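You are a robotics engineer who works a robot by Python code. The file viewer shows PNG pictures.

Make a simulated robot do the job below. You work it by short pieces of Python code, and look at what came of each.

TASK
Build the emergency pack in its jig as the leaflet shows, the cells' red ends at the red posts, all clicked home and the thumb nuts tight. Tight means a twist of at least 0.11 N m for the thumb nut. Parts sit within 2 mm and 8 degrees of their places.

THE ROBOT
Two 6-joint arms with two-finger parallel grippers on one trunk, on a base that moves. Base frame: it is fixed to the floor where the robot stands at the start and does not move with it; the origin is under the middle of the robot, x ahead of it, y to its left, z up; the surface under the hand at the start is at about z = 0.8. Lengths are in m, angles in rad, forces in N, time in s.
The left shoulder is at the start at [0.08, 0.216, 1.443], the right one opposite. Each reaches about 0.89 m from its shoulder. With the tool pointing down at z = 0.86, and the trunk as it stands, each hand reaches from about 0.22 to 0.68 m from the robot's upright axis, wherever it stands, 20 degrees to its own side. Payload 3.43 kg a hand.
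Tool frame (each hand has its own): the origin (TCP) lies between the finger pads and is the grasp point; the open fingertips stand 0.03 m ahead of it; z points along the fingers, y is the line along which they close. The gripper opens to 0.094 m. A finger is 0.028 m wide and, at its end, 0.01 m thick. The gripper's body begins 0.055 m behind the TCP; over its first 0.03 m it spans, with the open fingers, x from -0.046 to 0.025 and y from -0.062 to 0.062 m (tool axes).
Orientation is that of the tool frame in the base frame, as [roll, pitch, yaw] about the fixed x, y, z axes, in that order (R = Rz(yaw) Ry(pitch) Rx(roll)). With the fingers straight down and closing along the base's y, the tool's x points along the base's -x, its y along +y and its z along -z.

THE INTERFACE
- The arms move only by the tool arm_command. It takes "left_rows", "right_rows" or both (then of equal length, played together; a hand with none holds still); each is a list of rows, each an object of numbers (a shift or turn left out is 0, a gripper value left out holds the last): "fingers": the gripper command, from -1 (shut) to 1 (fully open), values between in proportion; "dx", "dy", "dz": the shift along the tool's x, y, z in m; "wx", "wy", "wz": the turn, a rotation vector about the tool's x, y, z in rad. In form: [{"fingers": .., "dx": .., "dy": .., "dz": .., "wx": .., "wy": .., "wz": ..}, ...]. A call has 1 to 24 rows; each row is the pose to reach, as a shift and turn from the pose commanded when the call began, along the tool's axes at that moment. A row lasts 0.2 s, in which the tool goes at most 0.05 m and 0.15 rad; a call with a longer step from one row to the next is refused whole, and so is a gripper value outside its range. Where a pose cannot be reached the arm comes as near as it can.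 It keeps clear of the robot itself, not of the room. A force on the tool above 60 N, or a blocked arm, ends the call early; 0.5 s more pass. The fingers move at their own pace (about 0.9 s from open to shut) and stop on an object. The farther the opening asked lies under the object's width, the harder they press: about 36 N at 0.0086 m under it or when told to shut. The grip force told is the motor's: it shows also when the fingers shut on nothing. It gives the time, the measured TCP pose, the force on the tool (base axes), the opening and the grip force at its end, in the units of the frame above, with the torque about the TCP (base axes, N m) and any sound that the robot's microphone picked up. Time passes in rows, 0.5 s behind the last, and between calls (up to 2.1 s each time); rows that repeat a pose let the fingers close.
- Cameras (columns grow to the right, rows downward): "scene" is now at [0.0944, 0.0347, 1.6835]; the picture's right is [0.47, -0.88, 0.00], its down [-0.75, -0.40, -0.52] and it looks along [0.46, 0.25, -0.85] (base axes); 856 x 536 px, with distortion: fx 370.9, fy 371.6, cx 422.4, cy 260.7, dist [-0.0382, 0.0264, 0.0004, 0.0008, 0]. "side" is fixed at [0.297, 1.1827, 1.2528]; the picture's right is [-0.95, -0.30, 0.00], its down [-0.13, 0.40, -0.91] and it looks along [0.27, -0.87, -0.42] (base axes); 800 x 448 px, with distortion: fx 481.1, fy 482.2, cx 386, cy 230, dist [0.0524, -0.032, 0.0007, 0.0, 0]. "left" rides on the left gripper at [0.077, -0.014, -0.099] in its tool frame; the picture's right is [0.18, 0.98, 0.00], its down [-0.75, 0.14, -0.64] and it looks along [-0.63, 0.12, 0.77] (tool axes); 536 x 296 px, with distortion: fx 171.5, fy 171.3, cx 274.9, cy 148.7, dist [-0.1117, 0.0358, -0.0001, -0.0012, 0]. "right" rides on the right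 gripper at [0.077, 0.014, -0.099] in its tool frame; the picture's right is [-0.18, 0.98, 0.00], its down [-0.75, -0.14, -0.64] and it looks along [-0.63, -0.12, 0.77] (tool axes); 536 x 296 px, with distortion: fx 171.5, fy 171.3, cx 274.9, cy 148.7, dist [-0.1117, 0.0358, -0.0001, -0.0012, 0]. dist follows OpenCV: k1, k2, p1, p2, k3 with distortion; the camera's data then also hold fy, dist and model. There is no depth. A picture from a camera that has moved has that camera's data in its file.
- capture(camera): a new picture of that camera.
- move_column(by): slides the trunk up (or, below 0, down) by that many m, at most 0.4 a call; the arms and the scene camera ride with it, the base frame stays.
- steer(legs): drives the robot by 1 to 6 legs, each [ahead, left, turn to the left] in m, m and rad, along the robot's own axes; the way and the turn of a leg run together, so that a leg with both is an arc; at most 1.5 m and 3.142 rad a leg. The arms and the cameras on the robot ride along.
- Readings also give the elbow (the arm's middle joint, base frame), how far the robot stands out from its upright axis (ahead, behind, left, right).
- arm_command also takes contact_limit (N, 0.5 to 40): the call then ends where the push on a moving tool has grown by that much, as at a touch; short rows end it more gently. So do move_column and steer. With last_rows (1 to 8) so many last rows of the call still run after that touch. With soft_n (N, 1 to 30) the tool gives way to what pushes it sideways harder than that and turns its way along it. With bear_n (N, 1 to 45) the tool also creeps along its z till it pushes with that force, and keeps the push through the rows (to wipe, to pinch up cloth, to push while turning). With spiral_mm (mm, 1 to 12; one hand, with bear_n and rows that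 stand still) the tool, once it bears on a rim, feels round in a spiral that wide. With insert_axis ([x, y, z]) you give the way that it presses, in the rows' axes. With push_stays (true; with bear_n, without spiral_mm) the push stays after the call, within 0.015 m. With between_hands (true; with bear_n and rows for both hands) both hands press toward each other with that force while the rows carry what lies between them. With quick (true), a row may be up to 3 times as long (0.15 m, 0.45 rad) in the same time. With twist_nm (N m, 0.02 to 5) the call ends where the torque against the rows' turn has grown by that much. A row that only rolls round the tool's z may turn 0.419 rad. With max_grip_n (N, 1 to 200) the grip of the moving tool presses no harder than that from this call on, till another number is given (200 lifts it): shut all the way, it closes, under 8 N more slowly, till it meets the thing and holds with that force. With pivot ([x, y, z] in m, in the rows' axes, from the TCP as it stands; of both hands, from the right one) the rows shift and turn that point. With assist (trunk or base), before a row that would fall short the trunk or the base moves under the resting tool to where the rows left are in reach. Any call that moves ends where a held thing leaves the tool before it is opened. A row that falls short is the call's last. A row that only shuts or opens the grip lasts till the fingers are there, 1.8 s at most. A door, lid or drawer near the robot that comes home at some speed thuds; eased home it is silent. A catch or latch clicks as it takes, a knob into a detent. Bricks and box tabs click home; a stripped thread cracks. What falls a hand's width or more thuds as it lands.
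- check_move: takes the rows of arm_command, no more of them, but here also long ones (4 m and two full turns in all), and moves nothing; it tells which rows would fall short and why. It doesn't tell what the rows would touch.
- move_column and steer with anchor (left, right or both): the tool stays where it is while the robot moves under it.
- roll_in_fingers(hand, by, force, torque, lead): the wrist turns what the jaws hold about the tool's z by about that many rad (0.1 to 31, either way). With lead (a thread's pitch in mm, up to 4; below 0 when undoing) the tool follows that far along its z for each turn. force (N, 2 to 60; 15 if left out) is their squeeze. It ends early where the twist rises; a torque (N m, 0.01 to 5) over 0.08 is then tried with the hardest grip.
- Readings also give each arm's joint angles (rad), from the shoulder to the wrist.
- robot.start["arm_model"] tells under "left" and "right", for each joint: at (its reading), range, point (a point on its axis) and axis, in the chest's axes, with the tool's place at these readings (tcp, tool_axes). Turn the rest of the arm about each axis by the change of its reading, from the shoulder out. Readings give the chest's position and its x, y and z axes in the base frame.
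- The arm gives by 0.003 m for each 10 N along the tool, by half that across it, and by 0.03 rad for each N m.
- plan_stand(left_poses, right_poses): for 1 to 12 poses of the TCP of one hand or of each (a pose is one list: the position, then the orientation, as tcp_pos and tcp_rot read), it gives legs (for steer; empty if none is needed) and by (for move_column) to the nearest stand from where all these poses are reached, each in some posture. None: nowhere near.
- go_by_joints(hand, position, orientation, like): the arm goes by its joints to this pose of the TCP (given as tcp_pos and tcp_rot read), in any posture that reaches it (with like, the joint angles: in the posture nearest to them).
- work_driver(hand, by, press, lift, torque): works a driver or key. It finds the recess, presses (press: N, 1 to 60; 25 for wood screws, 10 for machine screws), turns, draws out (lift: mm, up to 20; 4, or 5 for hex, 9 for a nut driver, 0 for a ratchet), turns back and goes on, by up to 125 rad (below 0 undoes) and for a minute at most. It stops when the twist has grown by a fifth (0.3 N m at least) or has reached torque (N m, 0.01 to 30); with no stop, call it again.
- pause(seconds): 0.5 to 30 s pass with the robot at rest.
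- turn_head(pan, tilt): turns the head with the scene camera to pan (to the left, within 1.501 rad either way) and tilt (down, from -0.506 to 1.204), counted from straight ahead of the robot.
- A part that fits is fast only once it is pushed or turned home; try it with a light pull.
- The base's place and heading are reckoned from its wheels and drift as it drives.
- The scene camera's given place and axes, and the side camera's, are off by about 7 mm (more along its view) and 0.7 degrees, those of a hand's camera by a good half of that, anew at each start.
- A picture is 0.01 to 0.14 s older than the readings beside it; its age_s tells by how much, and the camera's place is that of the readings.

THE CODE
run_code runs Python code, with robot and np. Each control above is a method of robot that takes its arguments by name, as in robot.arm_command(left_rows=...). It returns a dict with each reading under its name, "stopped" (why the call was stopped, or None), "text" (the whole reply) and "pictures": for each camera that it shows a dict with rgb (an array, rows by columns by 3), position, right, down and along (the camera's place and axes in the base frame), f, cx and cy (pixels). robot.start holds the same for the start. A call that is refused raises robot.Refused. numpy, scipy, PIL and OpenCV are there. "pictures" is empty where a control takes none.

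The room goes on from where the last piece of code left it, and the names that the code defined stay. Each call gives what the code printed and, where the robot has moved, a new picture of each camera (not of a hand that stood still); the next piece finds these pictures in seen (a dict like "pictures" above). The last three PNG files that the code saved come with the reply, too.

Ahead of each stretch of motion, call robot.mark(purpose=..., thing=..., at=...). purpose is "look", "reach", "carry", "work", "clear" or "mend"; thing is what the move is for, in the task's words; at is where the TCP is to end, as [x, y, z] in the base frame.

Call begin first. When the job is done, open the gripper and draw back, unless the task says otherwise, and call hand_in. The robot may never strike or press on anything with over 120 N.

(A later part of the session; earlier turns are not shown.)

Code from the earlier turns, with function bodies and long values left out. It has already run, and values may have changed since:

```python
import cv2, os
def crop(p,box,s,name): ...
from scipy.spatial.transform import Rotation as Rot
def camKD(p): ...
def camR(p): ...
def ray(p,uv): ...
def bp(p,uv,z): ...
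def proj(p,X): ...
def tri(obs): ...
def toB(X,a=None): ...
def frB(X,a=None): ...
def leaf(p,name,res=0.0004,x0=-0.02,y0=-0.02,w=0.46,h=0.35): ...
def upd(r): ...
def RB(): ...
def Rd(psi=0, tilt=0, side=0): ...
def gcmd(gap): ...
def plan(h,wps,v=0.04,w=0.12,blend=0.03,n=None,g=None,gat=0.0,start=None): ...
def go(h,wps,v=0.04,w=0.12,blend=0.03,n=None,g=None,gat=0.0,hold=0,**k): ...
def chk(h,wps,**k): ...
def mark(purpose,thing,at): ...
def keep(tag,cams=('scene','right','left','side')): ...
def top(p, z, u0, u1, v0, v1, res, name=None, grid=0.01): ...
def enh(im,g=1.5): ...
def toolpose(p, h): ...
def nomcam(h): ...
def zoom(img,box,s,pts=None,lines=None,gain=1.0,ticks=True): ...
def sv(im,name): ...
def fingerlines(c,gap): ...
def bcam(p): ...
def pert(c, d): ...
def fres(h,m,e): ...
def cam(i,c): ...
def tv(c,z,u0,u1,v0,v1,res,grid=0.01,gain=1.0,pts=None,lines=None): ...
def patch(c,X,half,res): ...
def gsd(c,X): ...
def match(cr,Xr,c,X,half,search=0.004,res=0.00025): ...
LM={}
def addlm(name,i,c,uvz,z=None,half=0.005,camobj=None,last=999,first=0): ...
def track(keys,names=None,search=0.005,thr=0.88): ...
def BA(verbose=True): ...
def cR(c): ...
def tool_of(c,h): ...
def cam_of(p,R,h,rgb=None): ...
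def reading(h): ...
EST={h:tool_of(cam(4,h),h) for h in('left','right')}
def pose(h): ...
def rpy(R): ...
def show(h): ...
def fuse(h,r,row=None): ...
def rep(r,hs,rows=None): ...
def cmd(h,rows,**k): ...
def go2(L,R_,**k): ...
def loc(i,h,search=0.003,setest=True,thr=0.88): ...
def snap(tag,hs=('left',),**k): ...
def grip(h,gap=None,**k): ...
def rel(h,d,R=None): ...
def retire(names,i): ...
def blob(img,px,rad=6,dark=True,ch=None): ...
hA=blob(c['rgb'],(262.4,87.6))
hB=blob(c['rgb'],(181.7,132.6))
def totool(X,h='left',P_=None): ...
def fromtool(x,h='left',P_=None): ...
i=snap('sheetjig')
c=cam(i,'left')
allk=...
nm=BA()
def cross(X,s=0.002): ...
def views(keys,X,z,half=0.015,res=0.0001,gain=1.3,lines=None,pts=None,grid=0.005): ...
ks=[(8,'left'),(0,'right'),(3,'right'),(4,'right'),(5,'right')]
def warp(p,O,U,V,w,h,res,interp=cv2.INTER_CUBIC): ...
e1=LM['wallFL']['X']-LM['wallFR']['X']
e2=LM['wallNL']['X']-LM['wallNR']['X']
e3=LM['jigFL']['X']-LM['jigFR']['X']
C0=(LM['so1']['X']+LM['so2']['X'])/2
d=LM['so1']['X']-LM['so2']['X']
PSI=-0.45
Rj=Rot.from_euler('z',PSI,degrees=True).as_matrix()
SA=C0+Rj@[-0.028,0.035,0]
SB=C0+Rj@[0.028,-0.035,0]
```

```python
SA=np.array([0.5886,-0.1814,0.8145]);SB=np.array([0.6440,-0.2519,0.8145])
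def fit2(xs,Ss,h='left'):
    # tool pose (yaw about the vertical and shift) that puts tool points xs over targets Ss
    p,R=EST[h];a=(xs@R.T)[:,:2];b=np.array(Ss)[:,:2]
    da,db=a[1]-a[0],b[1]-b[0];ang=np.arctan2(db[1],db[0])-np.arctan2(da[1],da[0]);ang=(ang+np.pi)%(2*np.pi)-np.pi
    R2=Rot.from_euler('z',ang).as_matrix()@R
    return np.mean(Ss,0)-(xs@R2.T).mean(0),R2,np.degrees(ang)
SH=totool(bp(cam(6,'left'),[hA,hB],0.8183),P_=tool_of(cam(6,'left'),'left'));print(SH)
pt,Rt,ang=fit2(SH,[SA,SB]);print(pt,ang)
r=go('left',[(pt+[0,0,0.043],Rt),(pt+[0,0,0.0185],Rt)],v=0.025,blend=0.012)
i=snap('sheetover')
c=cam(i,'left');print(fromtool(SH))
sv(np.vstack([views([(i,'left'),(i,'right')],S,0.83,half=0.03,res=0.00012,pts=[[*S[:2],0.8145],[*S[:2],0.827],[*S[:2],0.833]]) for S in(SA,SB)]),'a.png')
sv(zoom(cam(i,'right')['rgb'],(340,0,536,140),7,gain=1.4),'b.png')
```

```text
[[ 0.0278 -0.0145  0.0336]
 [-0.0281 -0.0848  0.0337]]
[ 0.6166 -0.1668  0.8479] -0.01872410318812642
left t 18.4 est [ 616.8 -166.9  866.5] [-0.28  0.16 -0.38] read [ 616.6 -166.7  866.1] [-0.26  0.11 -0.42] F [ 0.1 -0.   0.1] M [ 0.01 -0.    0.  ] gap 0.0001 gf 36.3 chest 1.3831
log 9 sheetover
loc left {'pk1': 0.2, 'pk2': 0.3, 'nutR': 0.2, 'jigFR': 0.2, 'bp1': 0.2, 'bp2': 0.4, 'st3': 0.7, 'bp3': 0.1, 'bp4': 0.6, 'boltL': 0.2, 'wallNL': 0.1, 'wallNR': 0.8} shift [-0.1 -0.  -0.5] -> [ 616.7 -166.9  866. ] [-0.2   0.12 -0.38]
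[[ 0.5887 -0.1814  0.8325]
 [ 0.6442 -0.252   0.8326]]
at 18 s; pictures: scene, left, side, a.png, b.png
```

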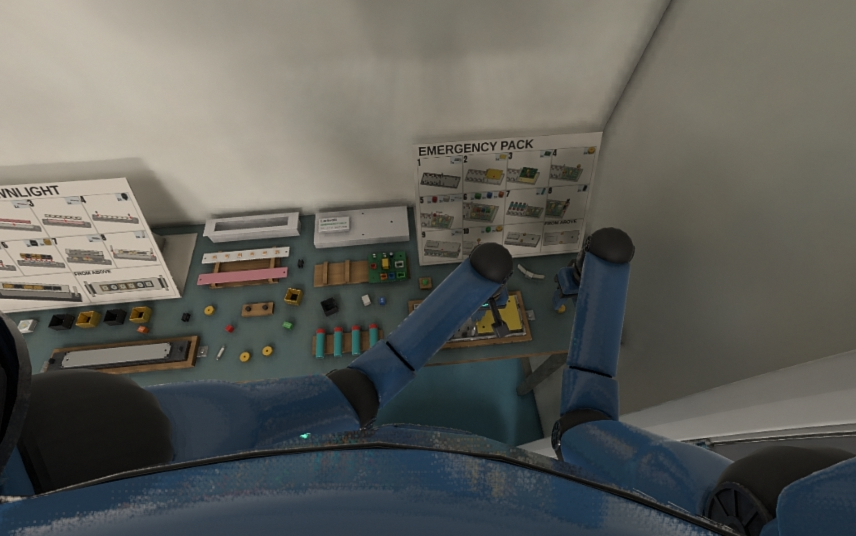

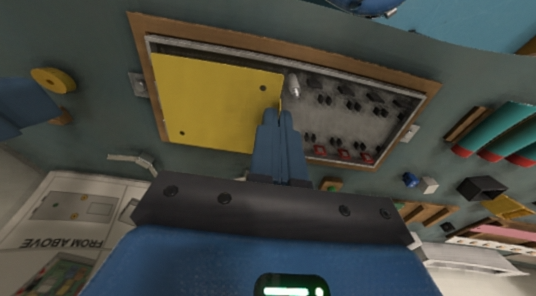

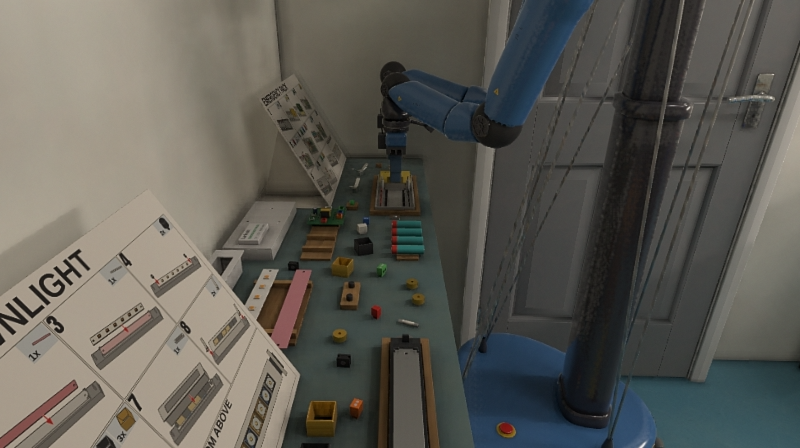

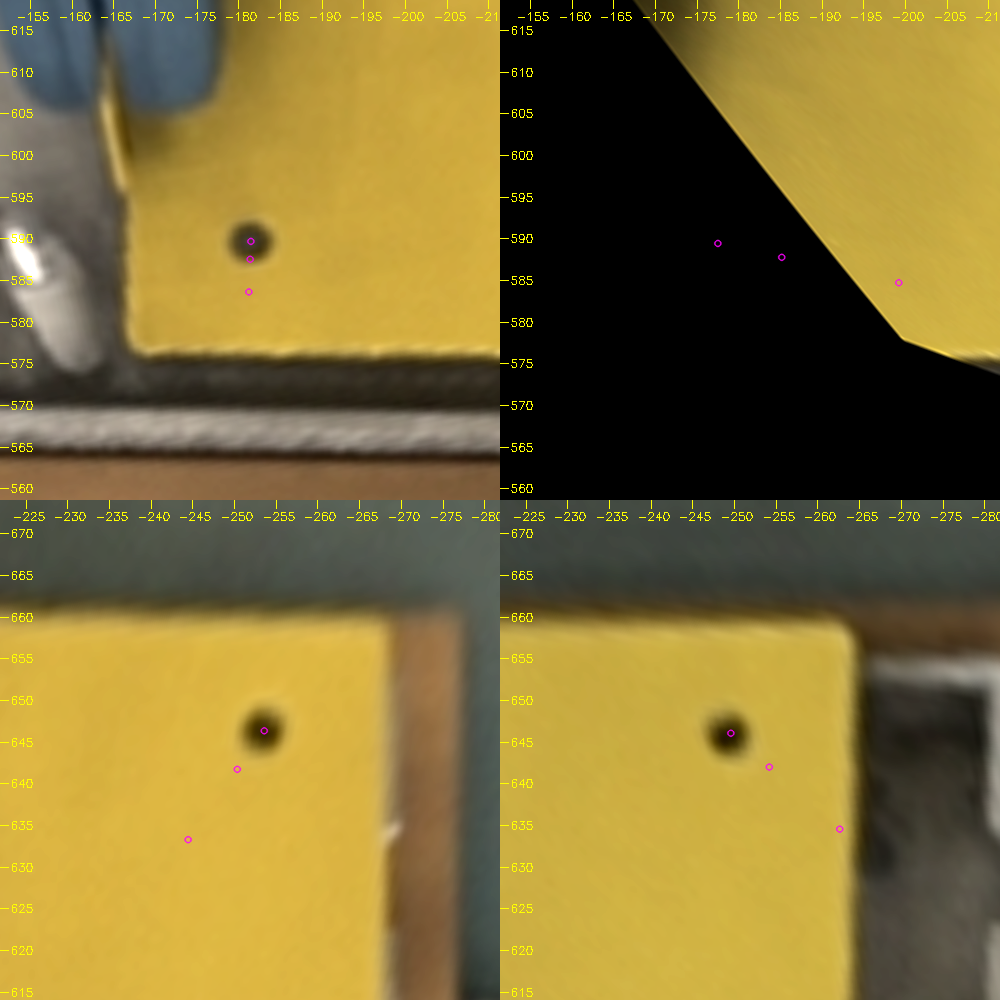

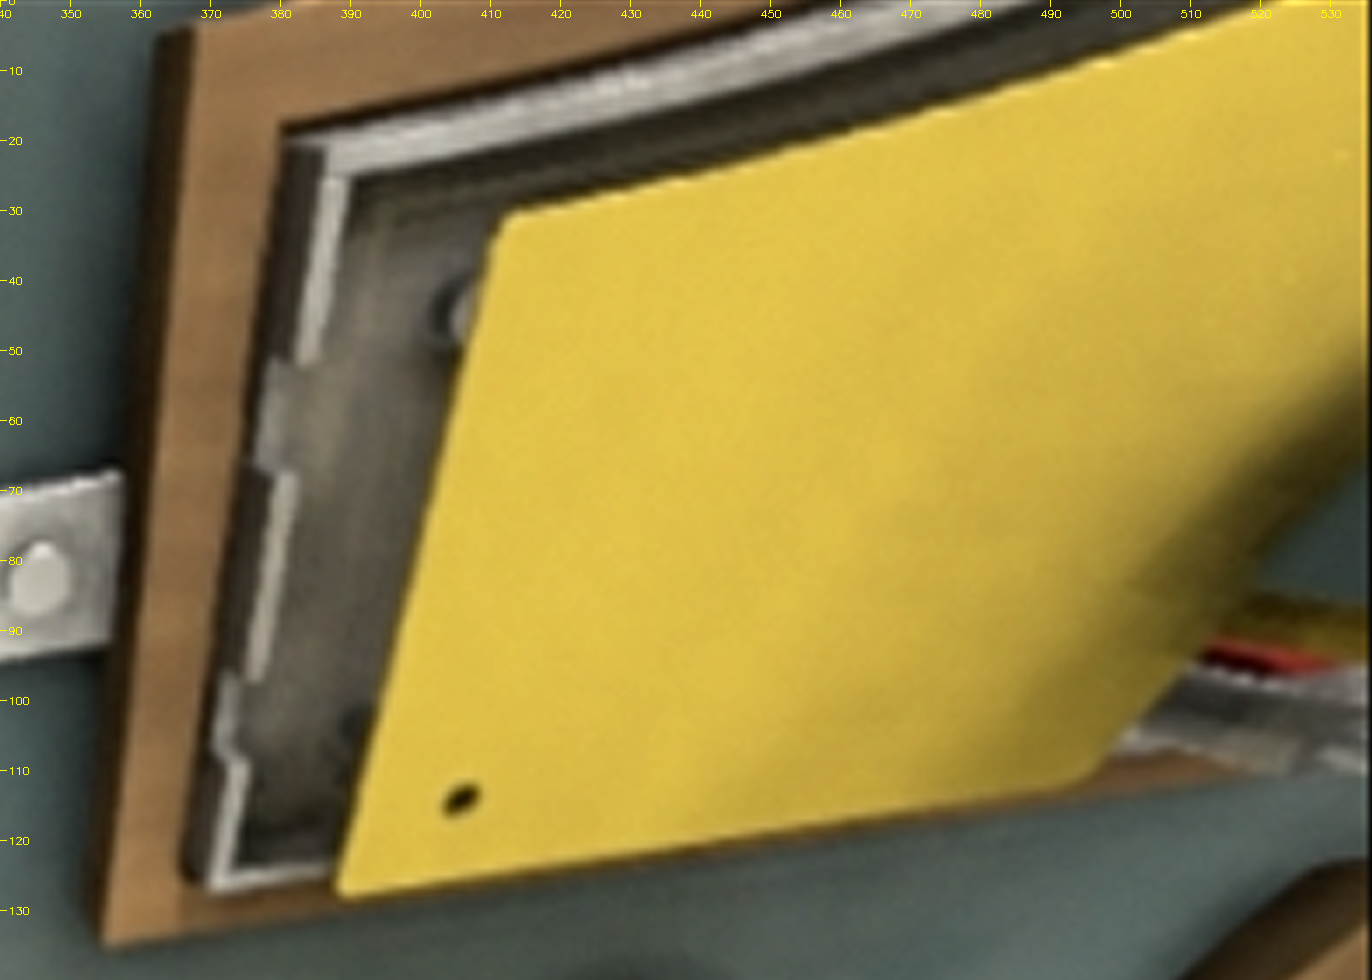

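```python
retire(['so1','so2'],8)
r=go('left',[rel('left',[0,0,-0.0172])],v=0.003,contact_limit=3)
i=snap('sheetdown')
c=cam(i,'left');print(fromtool(SH))
sv(np.vstack([views([(i,'left'),(i,'right')],S,0.8155,half=0.03,res=0.00012,pts=[[*S[:2],0.8145],[*S[:2],0.827]]) for S in(SA,SB)]),'a.png')
```

```text
left t 20.2 est [ 616.6 -167.1  848.8] [-0.24  0.14 -0.38] read [ 617.2 -167.4  848.6] [-0.26  0.11 -0.42] F [-0.  -1.  -0.5] M [ 0.01 -0.   -0.02] gap 0.0001 gf 35.6 chest 1.3831
log 10 sheetdown
loc left {'pk1': 0.5, 'jigFR': 0.2, 'bp1': 0.1, 'st3': 0.8, 'bp3': 0.3, 'bp4': 0.3, 'boltL': 0.3, 'wallFR': 0.5, 'wallNR': 1.3} shift [0.1 0.2 0.4] -> [ 616.8 -166.9  849.2] [-0.33  0.17 -0.35]
[[ 0.5887 -0.1815  0.8158]
 [ 0.6443 -0.2521  0.8159]]
at 20 s; pictures: scene, left, side, a.png
```

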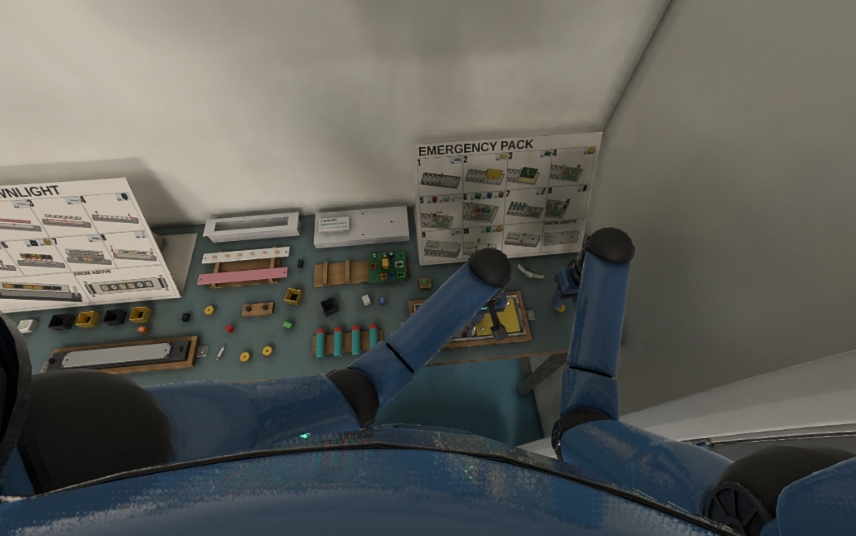

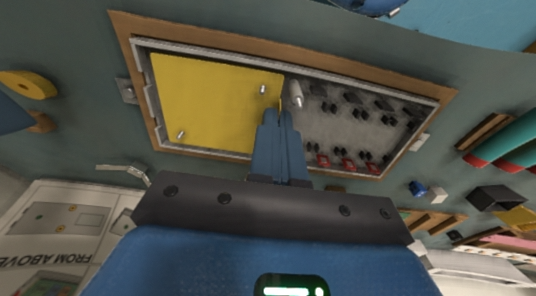

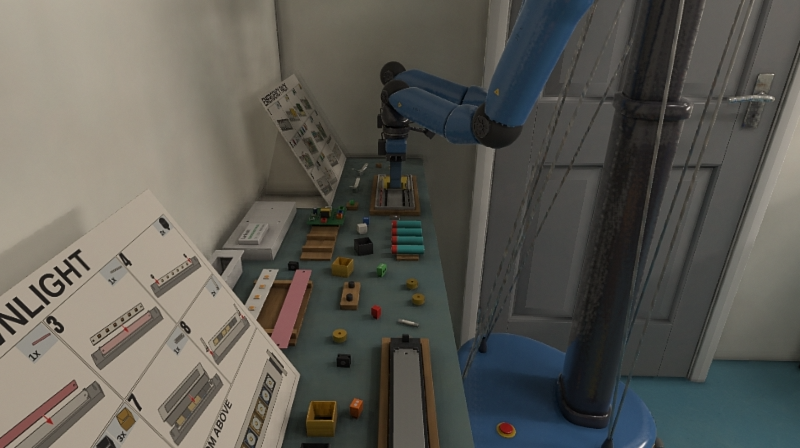

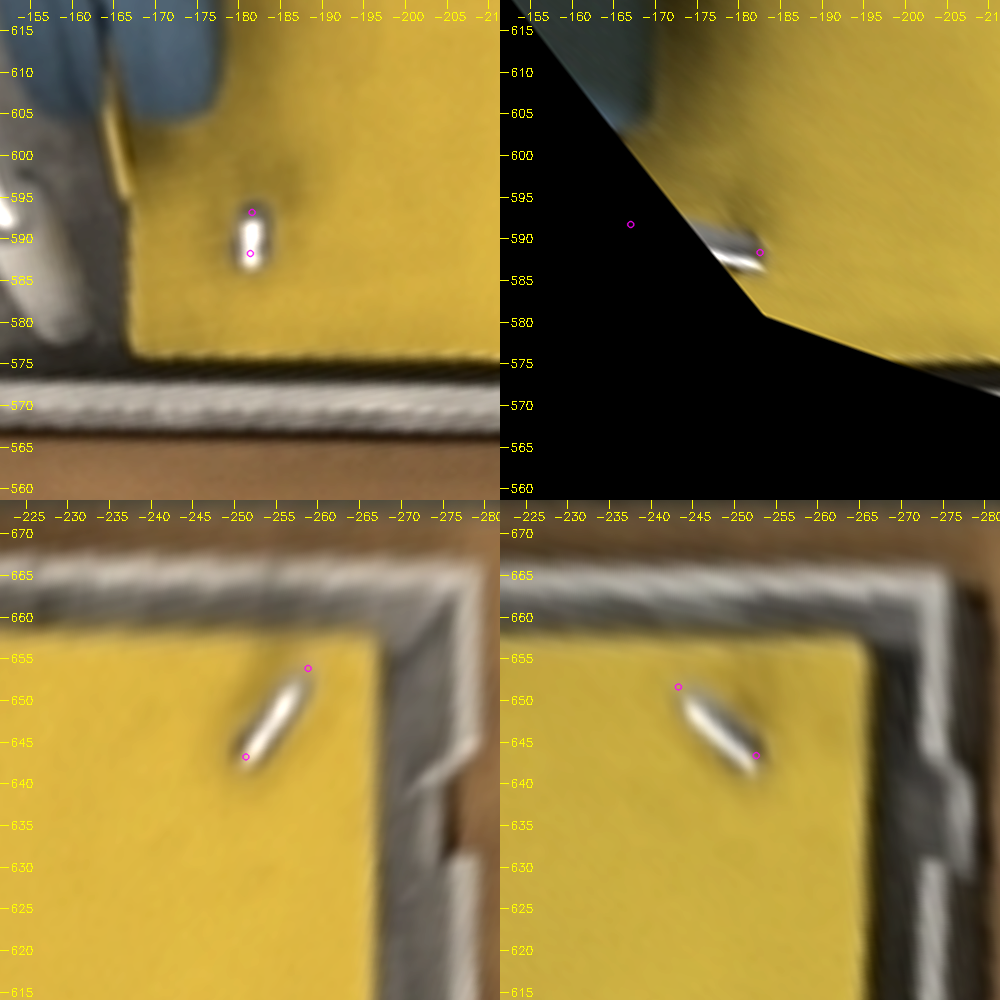

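```python
ks=[(1,'right'),(4,'left'),(5,'left')]
Xb=[0.774,0.028]
a=views(ks,Xb,0.8195,half=0.052,res=0.0002,grid=0.01,gain=1.6)
b=views(ks,Xb,0.835,half=0.052,res=0.0002,grid=0.01,gain=1.6)
sv(np.vstack([a,b]),'a.png')
```

```text
at 20 s; pictures: a.png
```

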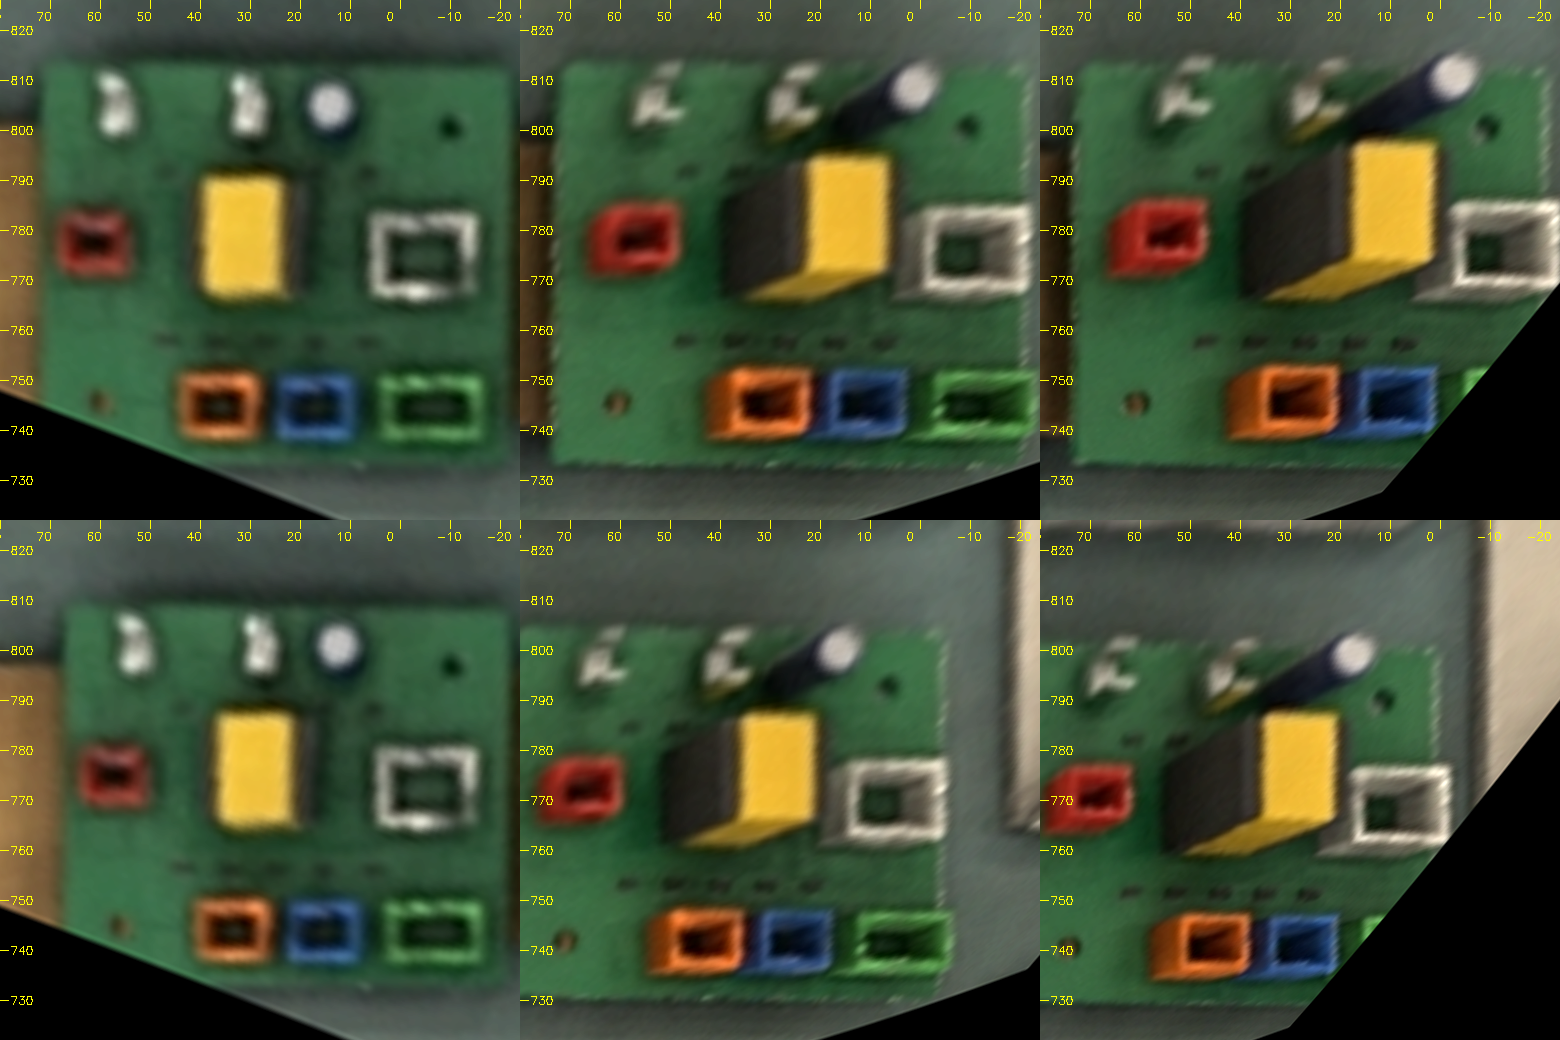

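```python
mark('clear','insulator sheet',[0.6168,-0.167,0.90])
r=grip('left',0.008)
mark('reach','circuit board',[0.776,0.028,0.858])
RL=EST['left'][1]
r=go('left',[rel('left',[0,0,0.05]),([0.70,-0.04,0.91],None),([0.776,0.028,0.905],None),([0.776,0.028,0.878],None)],g=0.032,gat=0.35,blend=0.02)
i=snap('overboard')
c=cam(i,'left')
a=views([(i,'left')],Xb,0.8195,half=0.055,res=0.00014,grid=0.01,gain=1.4)
b=views([(i,'left')],Xb,0.8355,half=0.055,res=0.00014,grid=0.01,gain=1.4)
sv(np.hstack([a,b]),'a.png')
sv(zoom(cam(i,'right')['rgb'],(340,0,536,140),6,gain=1.4),'b.png')
```

```text
left t 21.0 est [ 616.8 -166.9  849.2] [-0.3   0.16 -0.38] read [ 617.3 -166.   849.2] [-0.26  0.11 -0.42] F [-0.5  0.1 -0.3] M [ 0.    0.04 -0.02] gap 0.0081 gf 0.0 chest 1.3831
left t 23.6 est [775.8  28.7 878.9] [-0.4   0.19 -0.42] read [776.1  28.9 878.6] [-0.44  0.17 -0.42] F [-1.1 -0.2  0.1] M [ 0.03 -0.01  0.02] gap 0.0321 gf 0.1 chest 1.3831
log 11 overboard
loc left {'pinkR': 0.4, 'pk1': 0.2, 'pk2': 0.4} shift [-0.2  0.   0. ] -> [775.5  28.7 878.9] [-0.4  0.2 -0.4]
at 24 s; pictures: scene, left, side, a.png, b.png
```

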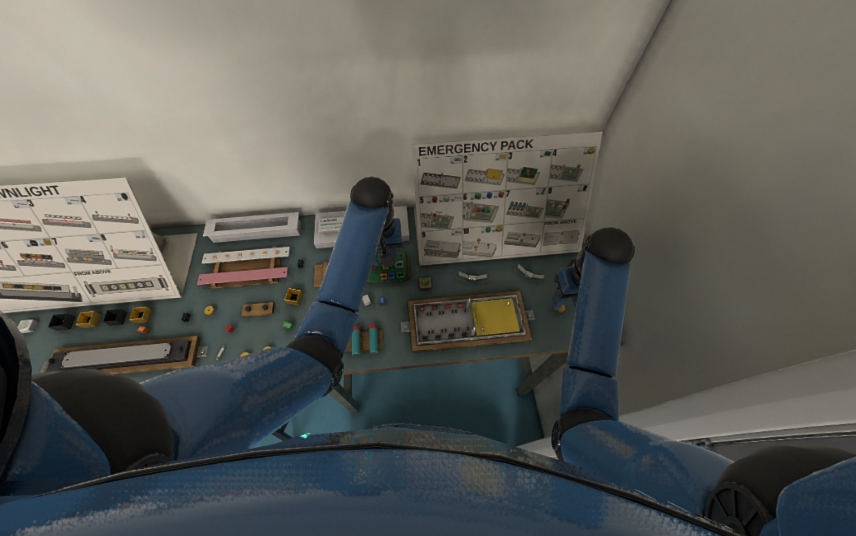

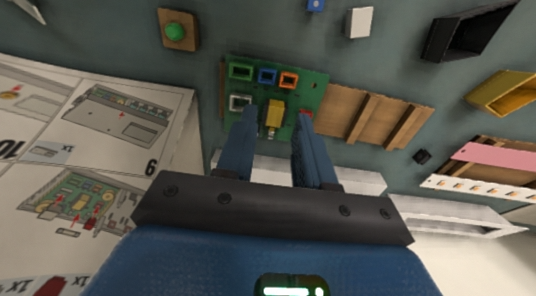

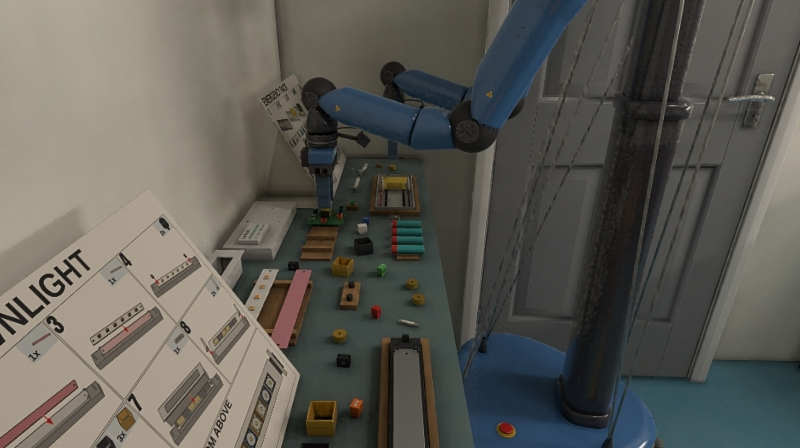

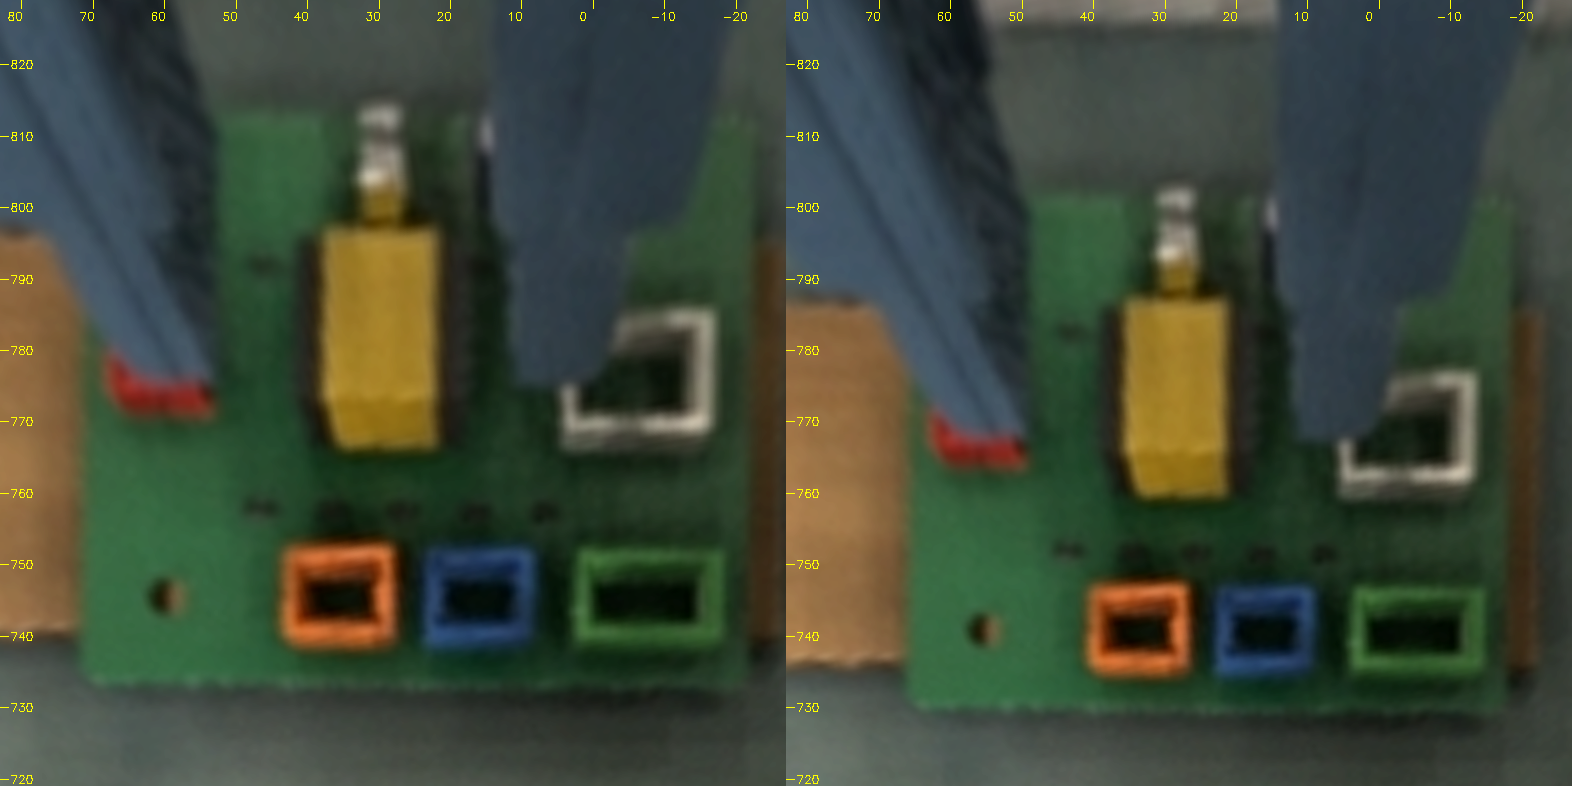

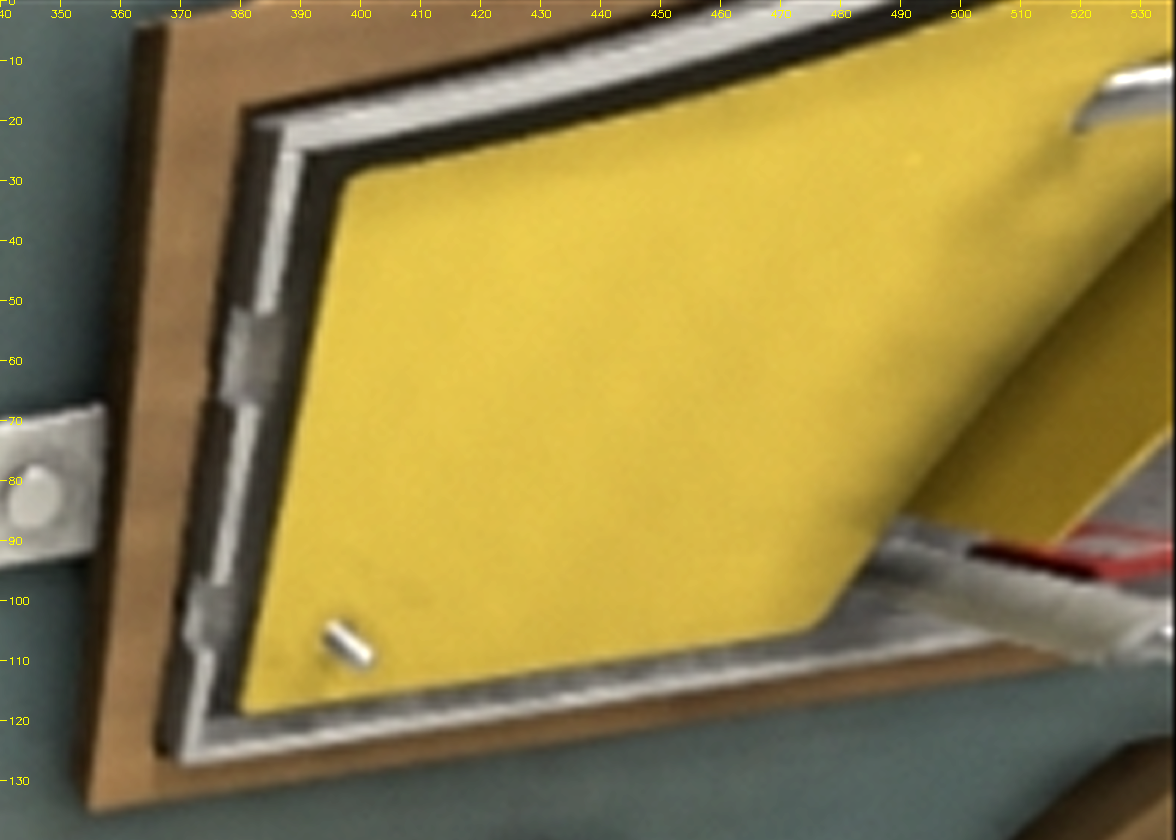

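```python
addlm('bdA',11,'left',[.7456,.0597,.8195],.8195,.005)
addlm('bdB',4,'left',[.8006,-.0095,.8195],.8195,.004)
addlm('oS',11,'left',[.7463,.0356,.8195],.825,.009)
addlm('bS',11,'left',[.7461,.016,.8195],.825,.009)
addlm('gS',11,'left',[.7459,-.0078,.8195],.825,.011)
addlm('rS',1,'right',[.7775,.0608,.8195],.825,.009)
addlm('wS',1,'right',[.7755,-.0052,.8195],.825,.012)
addlm('bdNL',11,'left',[.7335,.0715,.8195],.8195,.004)
addlm('trf',11,'left',[.776,.0283,.8355],.8355,.011)
addlm('lensB',11,'left',[.72,-.065,.815],.815,.014)
addlm('mk1',11,'left',[.7575,.0265,.8195],.8195,.004)
BN=['bdA','bdB','oS','bS','gS','rS','wS','bdNL','trf','cap','mk1']
ks=[(1,'right'),(3,'left'),(4,'left'),(5,'left'),(6,'left'),(7,'left'),(11,'left'),(3,'right'),(4,'right'),(4,'scene'),(8,'scene')]
track(ks,BN+['lensB'],search=0.003,thr=0.82);nm=BA(False)
for n in BN+['lensB']:print(n,LM[n]['X']*1000,(LM[n].get('sd',np.zeros(3))*1000).round(1),{k:round(float(np.linalg.norm(proj(cam(*k),LM[n]['X'])-v)),1) for k,v in LM[n]['obs'].items()})
EST['left']=tool_of(cam(11,'left'),'left');show('left')
ks=[(1,'right'),(4,'left'),(11,'left')]
sv(views(ks,Xb,0.825,half=0.052,res=0.00018,grid=0.01,gain=1.6,pts=[LM[n]['X'] for n in BN]),'a.png')
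```

```text
bdA [746.0346  59.6846 819.1294] [0.5 0.4 0.9] {(11, 'left'): 0.1, (3, 'right'): 0.1, (4, 'scene'): 0.1, (8, 'scene'): 0.1}
bdB [801.0533 -10.318  818.9721] [0.5 0.3 0.8] {(4, 'left'): 0.1, (1, 'right'): 0.5, (3, 'left'): 0.1, (5, 'left'): 0.1, (6, 'left'): 0.1, (7, 'left'): 0.2, (3, 'right'): 0.2, (4, 'scene'): 0.1, (8, 'scene'): 0.1}
oS [744.9059  34.8703 825.2142] [0.5 0.3 0.8] {(11, 'left'): 0.1, (1, 'right'): 0.1, (3, 'left'): 0.0, (4, 'left'): 0.0, (5, 'left'): 0.1, (6, 'left'): 0.1, (7, 'left'): 0.0, (4, 'scene'): 0.1, (8, 'scene'): 0.1}
bS [744.8026  16.0254 825.2253] [0.5 0.3 0.8] {(11, 'left'): 0.1, (1, 'right'): 0.0, (3, 'left'): 0.1, (4, 'left'): 0.1, (5, 'left'): 0.0, (7, 'left'): 0.0}
gS [744.2602  -6.8389 825.5462] [0.5 0.4 0.9] {(11, 'left'): 0.2, (3, 'left'): 0.1, (4, 'left'): 0.1, (7, 'left'): 0.1}
rS [776.595   59.3876 825.    ] [0. 0. 0.] {(1, 'right'): 0.2}
wS [774.6318  -5.3981 825.    ] [0. 0. 0.] {(1, 'right'): 0.2}
bdNL [733.9439  71.9984 817.8301] [0.5 0.3 0.9] {(11, 'left'): 0.2, (3, 'left'): 0.4}
trf [776.4025  28.4085 835.2059] [0.5 0.3 0.8] {(11, 'left'): 0.1, (1, 'right'): 0.1, (3, 'left'): 0.1, (4, 'left'): 0.0, (5, 'left'): 0.1, (6, 'left'): 0.1, (7, 'left'): 0.0, (3, 'right'): 0.2, (4, 'right'): 0.2, (4, 'scene'): 0.1, (8, 'scene'): 0.1}
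cap [801.9497  12.5795 831.5028] [0.5 0.3 0.8] {(4, 'left'): 0.1, (1, 'left'): 0.1, (2, 'scene'): 0.0, (1, 'right'): 0.2, (3, 'left'): 0.0, (5, 'left'): 0.1, (6, 'left'): 0.1, (7, 'left'): 0.1, (3, 'right'): 0.2, (4, 'right'): 0.1, (4, 'scene'): 0.1, (8, 'scene'): 0.2}
mk1 [757.5  26.5 819.5] [0. 0. 0.] {(11, 'left'): 0.3}
lensB [720.498  -65.4022 814.2095] [0.5 0.5 1.4] {(11, 'left'): 0.1, (1, 'right'): 0.1}
left t 23.6 est [775.7  28.7 879. ] [-0.42  0.2  -0.36] read [776.1  28.9 878.6] [-0.44  0.17 -0.42] F [-1.1 -0.2  0.1] M [ 0.03 -0.01  0.02] gap 0.0321 gf 0.1 chest 1.3831
at 24 s; pictures: a.png
```

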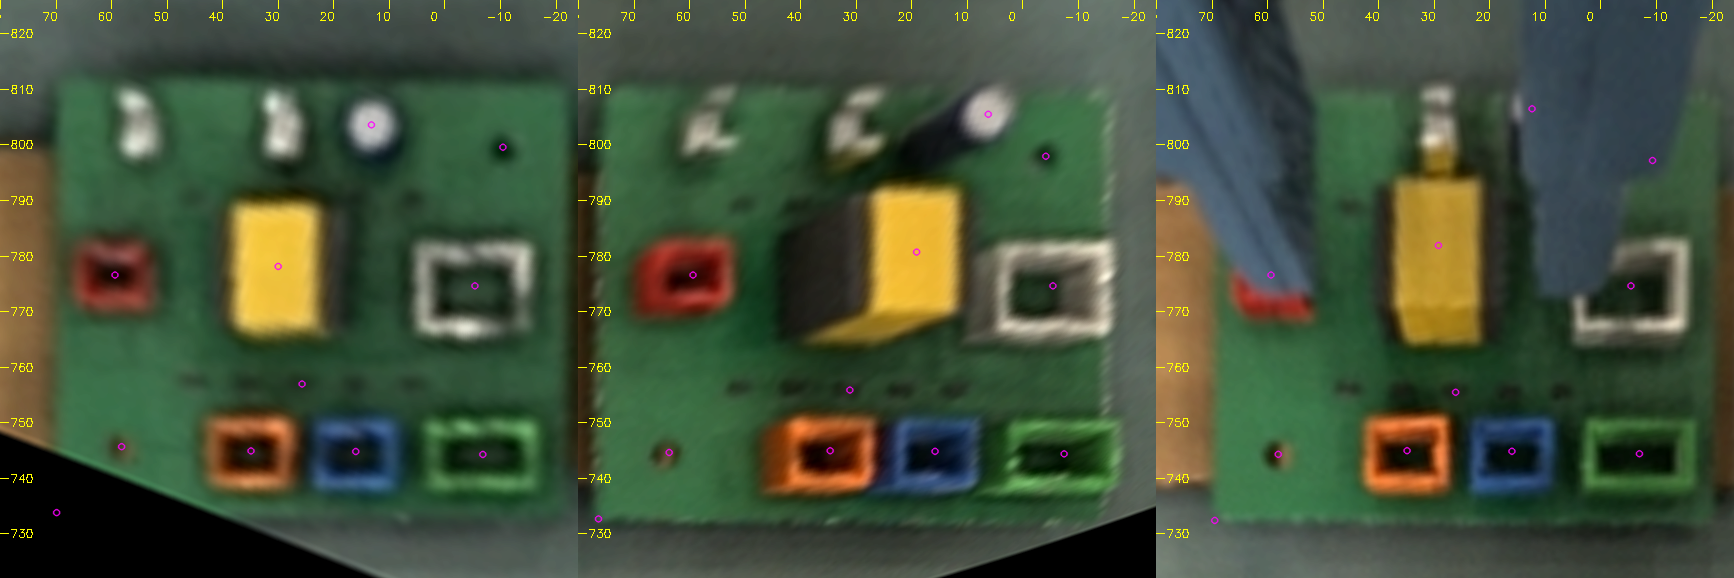

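```python
BD0={n:LM[n]['X'].copy() for n in BN}
retire(BN,11)
r=go('left',[([0.7763,0.0283,0.8575],None)],v=0.012,g=0.028)
r=grip('left',max_grip_n=25)
i=snap('boardgrip')
c=cam(i,'left')
def partfit(i,h,names,X0,search=0.003,thr=0.8):
    out={}
    for n in names:
        l=LM[n];cr=cam(*l['ref']);q,s=match(cr,bp(cr,l['px'],l['X'][2]),cam(i,h),X0[n],l['half'],search)
        if q is not None and s>thr: out[n]=(q,bp(cam(i,h),q,X0[n][2])-X0[n],s)
    for n,o in out.items():print(n,o[0],(o[1]*1000).round(1),round(float(o[2]),2))
    return out
o=partfit(i,'left',BN,BD0)
sv(views([(i,'left')],Xb,0.8191,half=0.055,res=0.00012,grid=0.01,gain=1.5,pts=[BD0[n] for n in BN]),'a.png')
```

```text
left t 24.7 est [776.4  27.8 857.4] [-0.41  0.2  -0.37] read [776.5  27.7 856.1] [-0.44  0.17 -0.42] F [-0.9 -0.7 -0.3] M [-0.03 -0.    0.04] gap 0.0279 gf 0.0 chest 1.3831
left t 26.3 est [776.5  27.5 857. ] [-0.42  0.18 -0.4 ] read [776.3  27.5 856. ] [-0.44  0.17 -0.42] F [ 0.9 -0.5  0. ] M [-0.02 -0.04 -0.01] gap 0.021 gf 21.5 chest 1.3831
log 12 boardgrip
loc left {'pinkR': 0.2, 'pk1': 0.5, 'pk2': 0.3, 'ledh': 0.3, 'lensB': 0.0} shift [ 0.4 -0.1 -0.2] -> [776.9  27.4 856.9] [-0.46  0.17 -0.4 ]
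bdA [319.3974  92.841 ] [-0.2 -0.5  0. ] 0.94
bdB [230.924  134.4397] [ 0.4 -1.   0. ] 0.96
oS [290.2629  88.0248] [-0.3 -1.   0. ] 0.94
bS [265.786   83.5973] [-0.2 -1.1  0. ] 0.92
gS [235.5127  78.17  ] [ 0.  -1.1  0. ] 0.93
bdNL [338.0287  81.1364] [-0.  -0.8  0. ] 0.97
mk1 [276.2865  99.041 ] [ 0.3 -1.1  0. ] 0.93
at 26 s; pictures: scene, left, side, a.png
```

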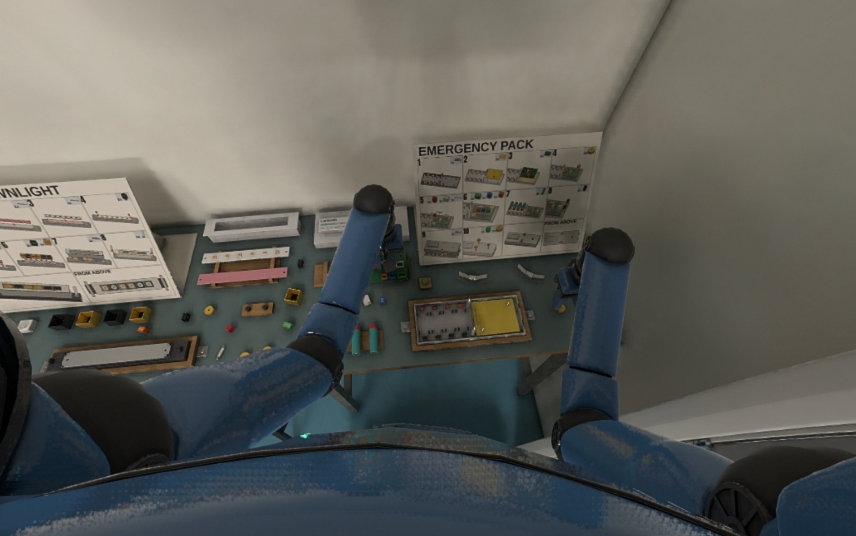

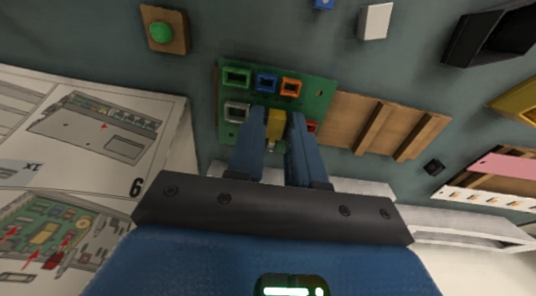

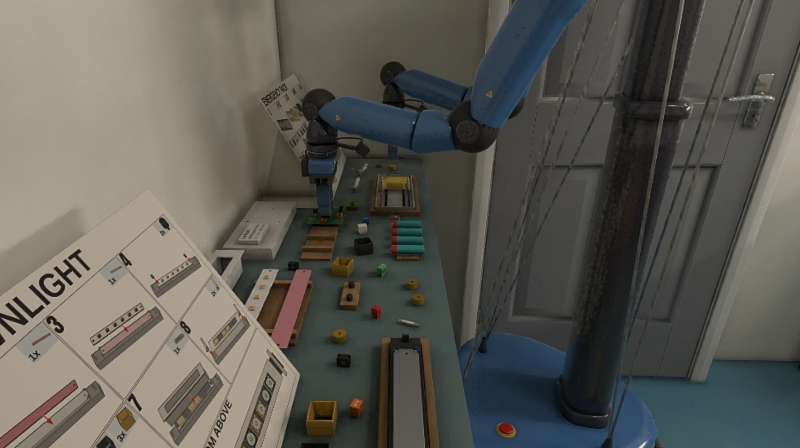

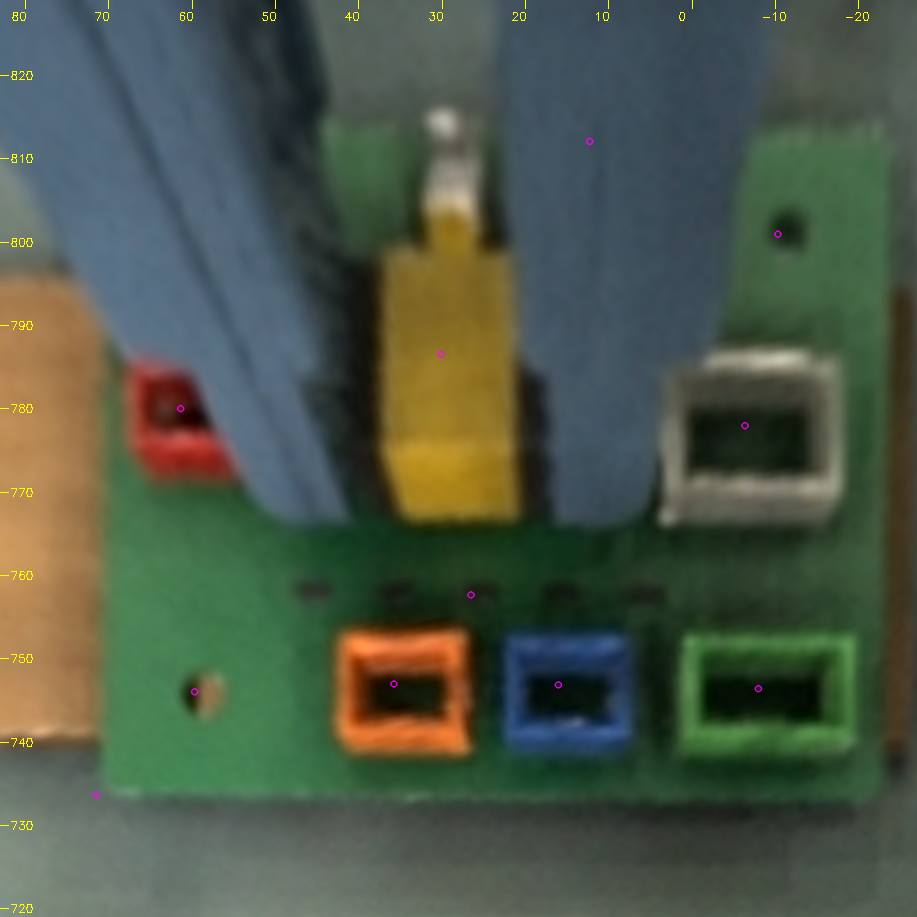

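```python
BH=totool([[0.7457,0.0588,0.8191],[0.8013,-0.01135,0.8191]]);print(BH)
pxb=proj(cam(12,'left'),fromtool(BH))
pt,Rt,ang=fit2(BH,[SA+[0,0,0.0027],SB+[0,0,0.0027]]);print(pt,ang)
mark('carry','circuit board',pt)
r=go('left',[rel('left',[0,0,0.05]),([0.66,-0.15,0.915],Rt),(pt+[0,0,0.05],Rt),(pt+[0,0,0.023],Rt)],blend=0.02)
i=snap('boardover')
print(fromtool(BH))
sv(np.vstack([views([(i,'left'),(i,'right')],S,fromtool(BH)[0,2],half=0.03,res=0.00012,gain=1.6,pts=[[*S[:2],fromtool(BH)[0,2]]]) for S in(SA,SB)]),'a.png')
sv(zoom(cam(i,'left')['rgb'],(190,30,380,170),7,pts=pxb,gain=1.4),'b.png')
```

```text
[[ 0.0313  0.0315  0.0376]
 [-0.0248 -0.0383  0.038 ]]
[ 0.6197 -0.213   0.855 ] -0.23908157850647546
left t 29.2 est [ 618.6 -212.9  877. ] [-0.21  0.02 -0.85] read [ 618.5 -212.   876.3] [-0.26  0.   -0.83] F [ 0.1  0.5 -0.1] M [ 0.02 -0.01  0.  ] gap 0.021 gf 22.0 chest 1.3831
log 13 boardover
loc left {'pk1': 1.0, 'pk2': 0.9, 'jigFR': 0.1, 'bp1': 0.2, 'bp2': 0.1, 'st3': 0.1, 'bp3': 0.1, 'bp4': 0.2, 'jigNL': 1.3, 'boltL': 0.7, 'wallNL': 0.3, 'wallFL': 0.2, 'wallFR': 0.4, 'wallNR': 0.3} shift [-0.8  0.3 -0.7] -> [ 617.8 -212.6  876.3] [-0.15 -0.   -0.86]
[[ 0.587  -0.1807  0.8386]
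 [ 0.642  -0.2513  0.8384]]
at 29 s; pictures: scene, left, side, a.png, b.png
```

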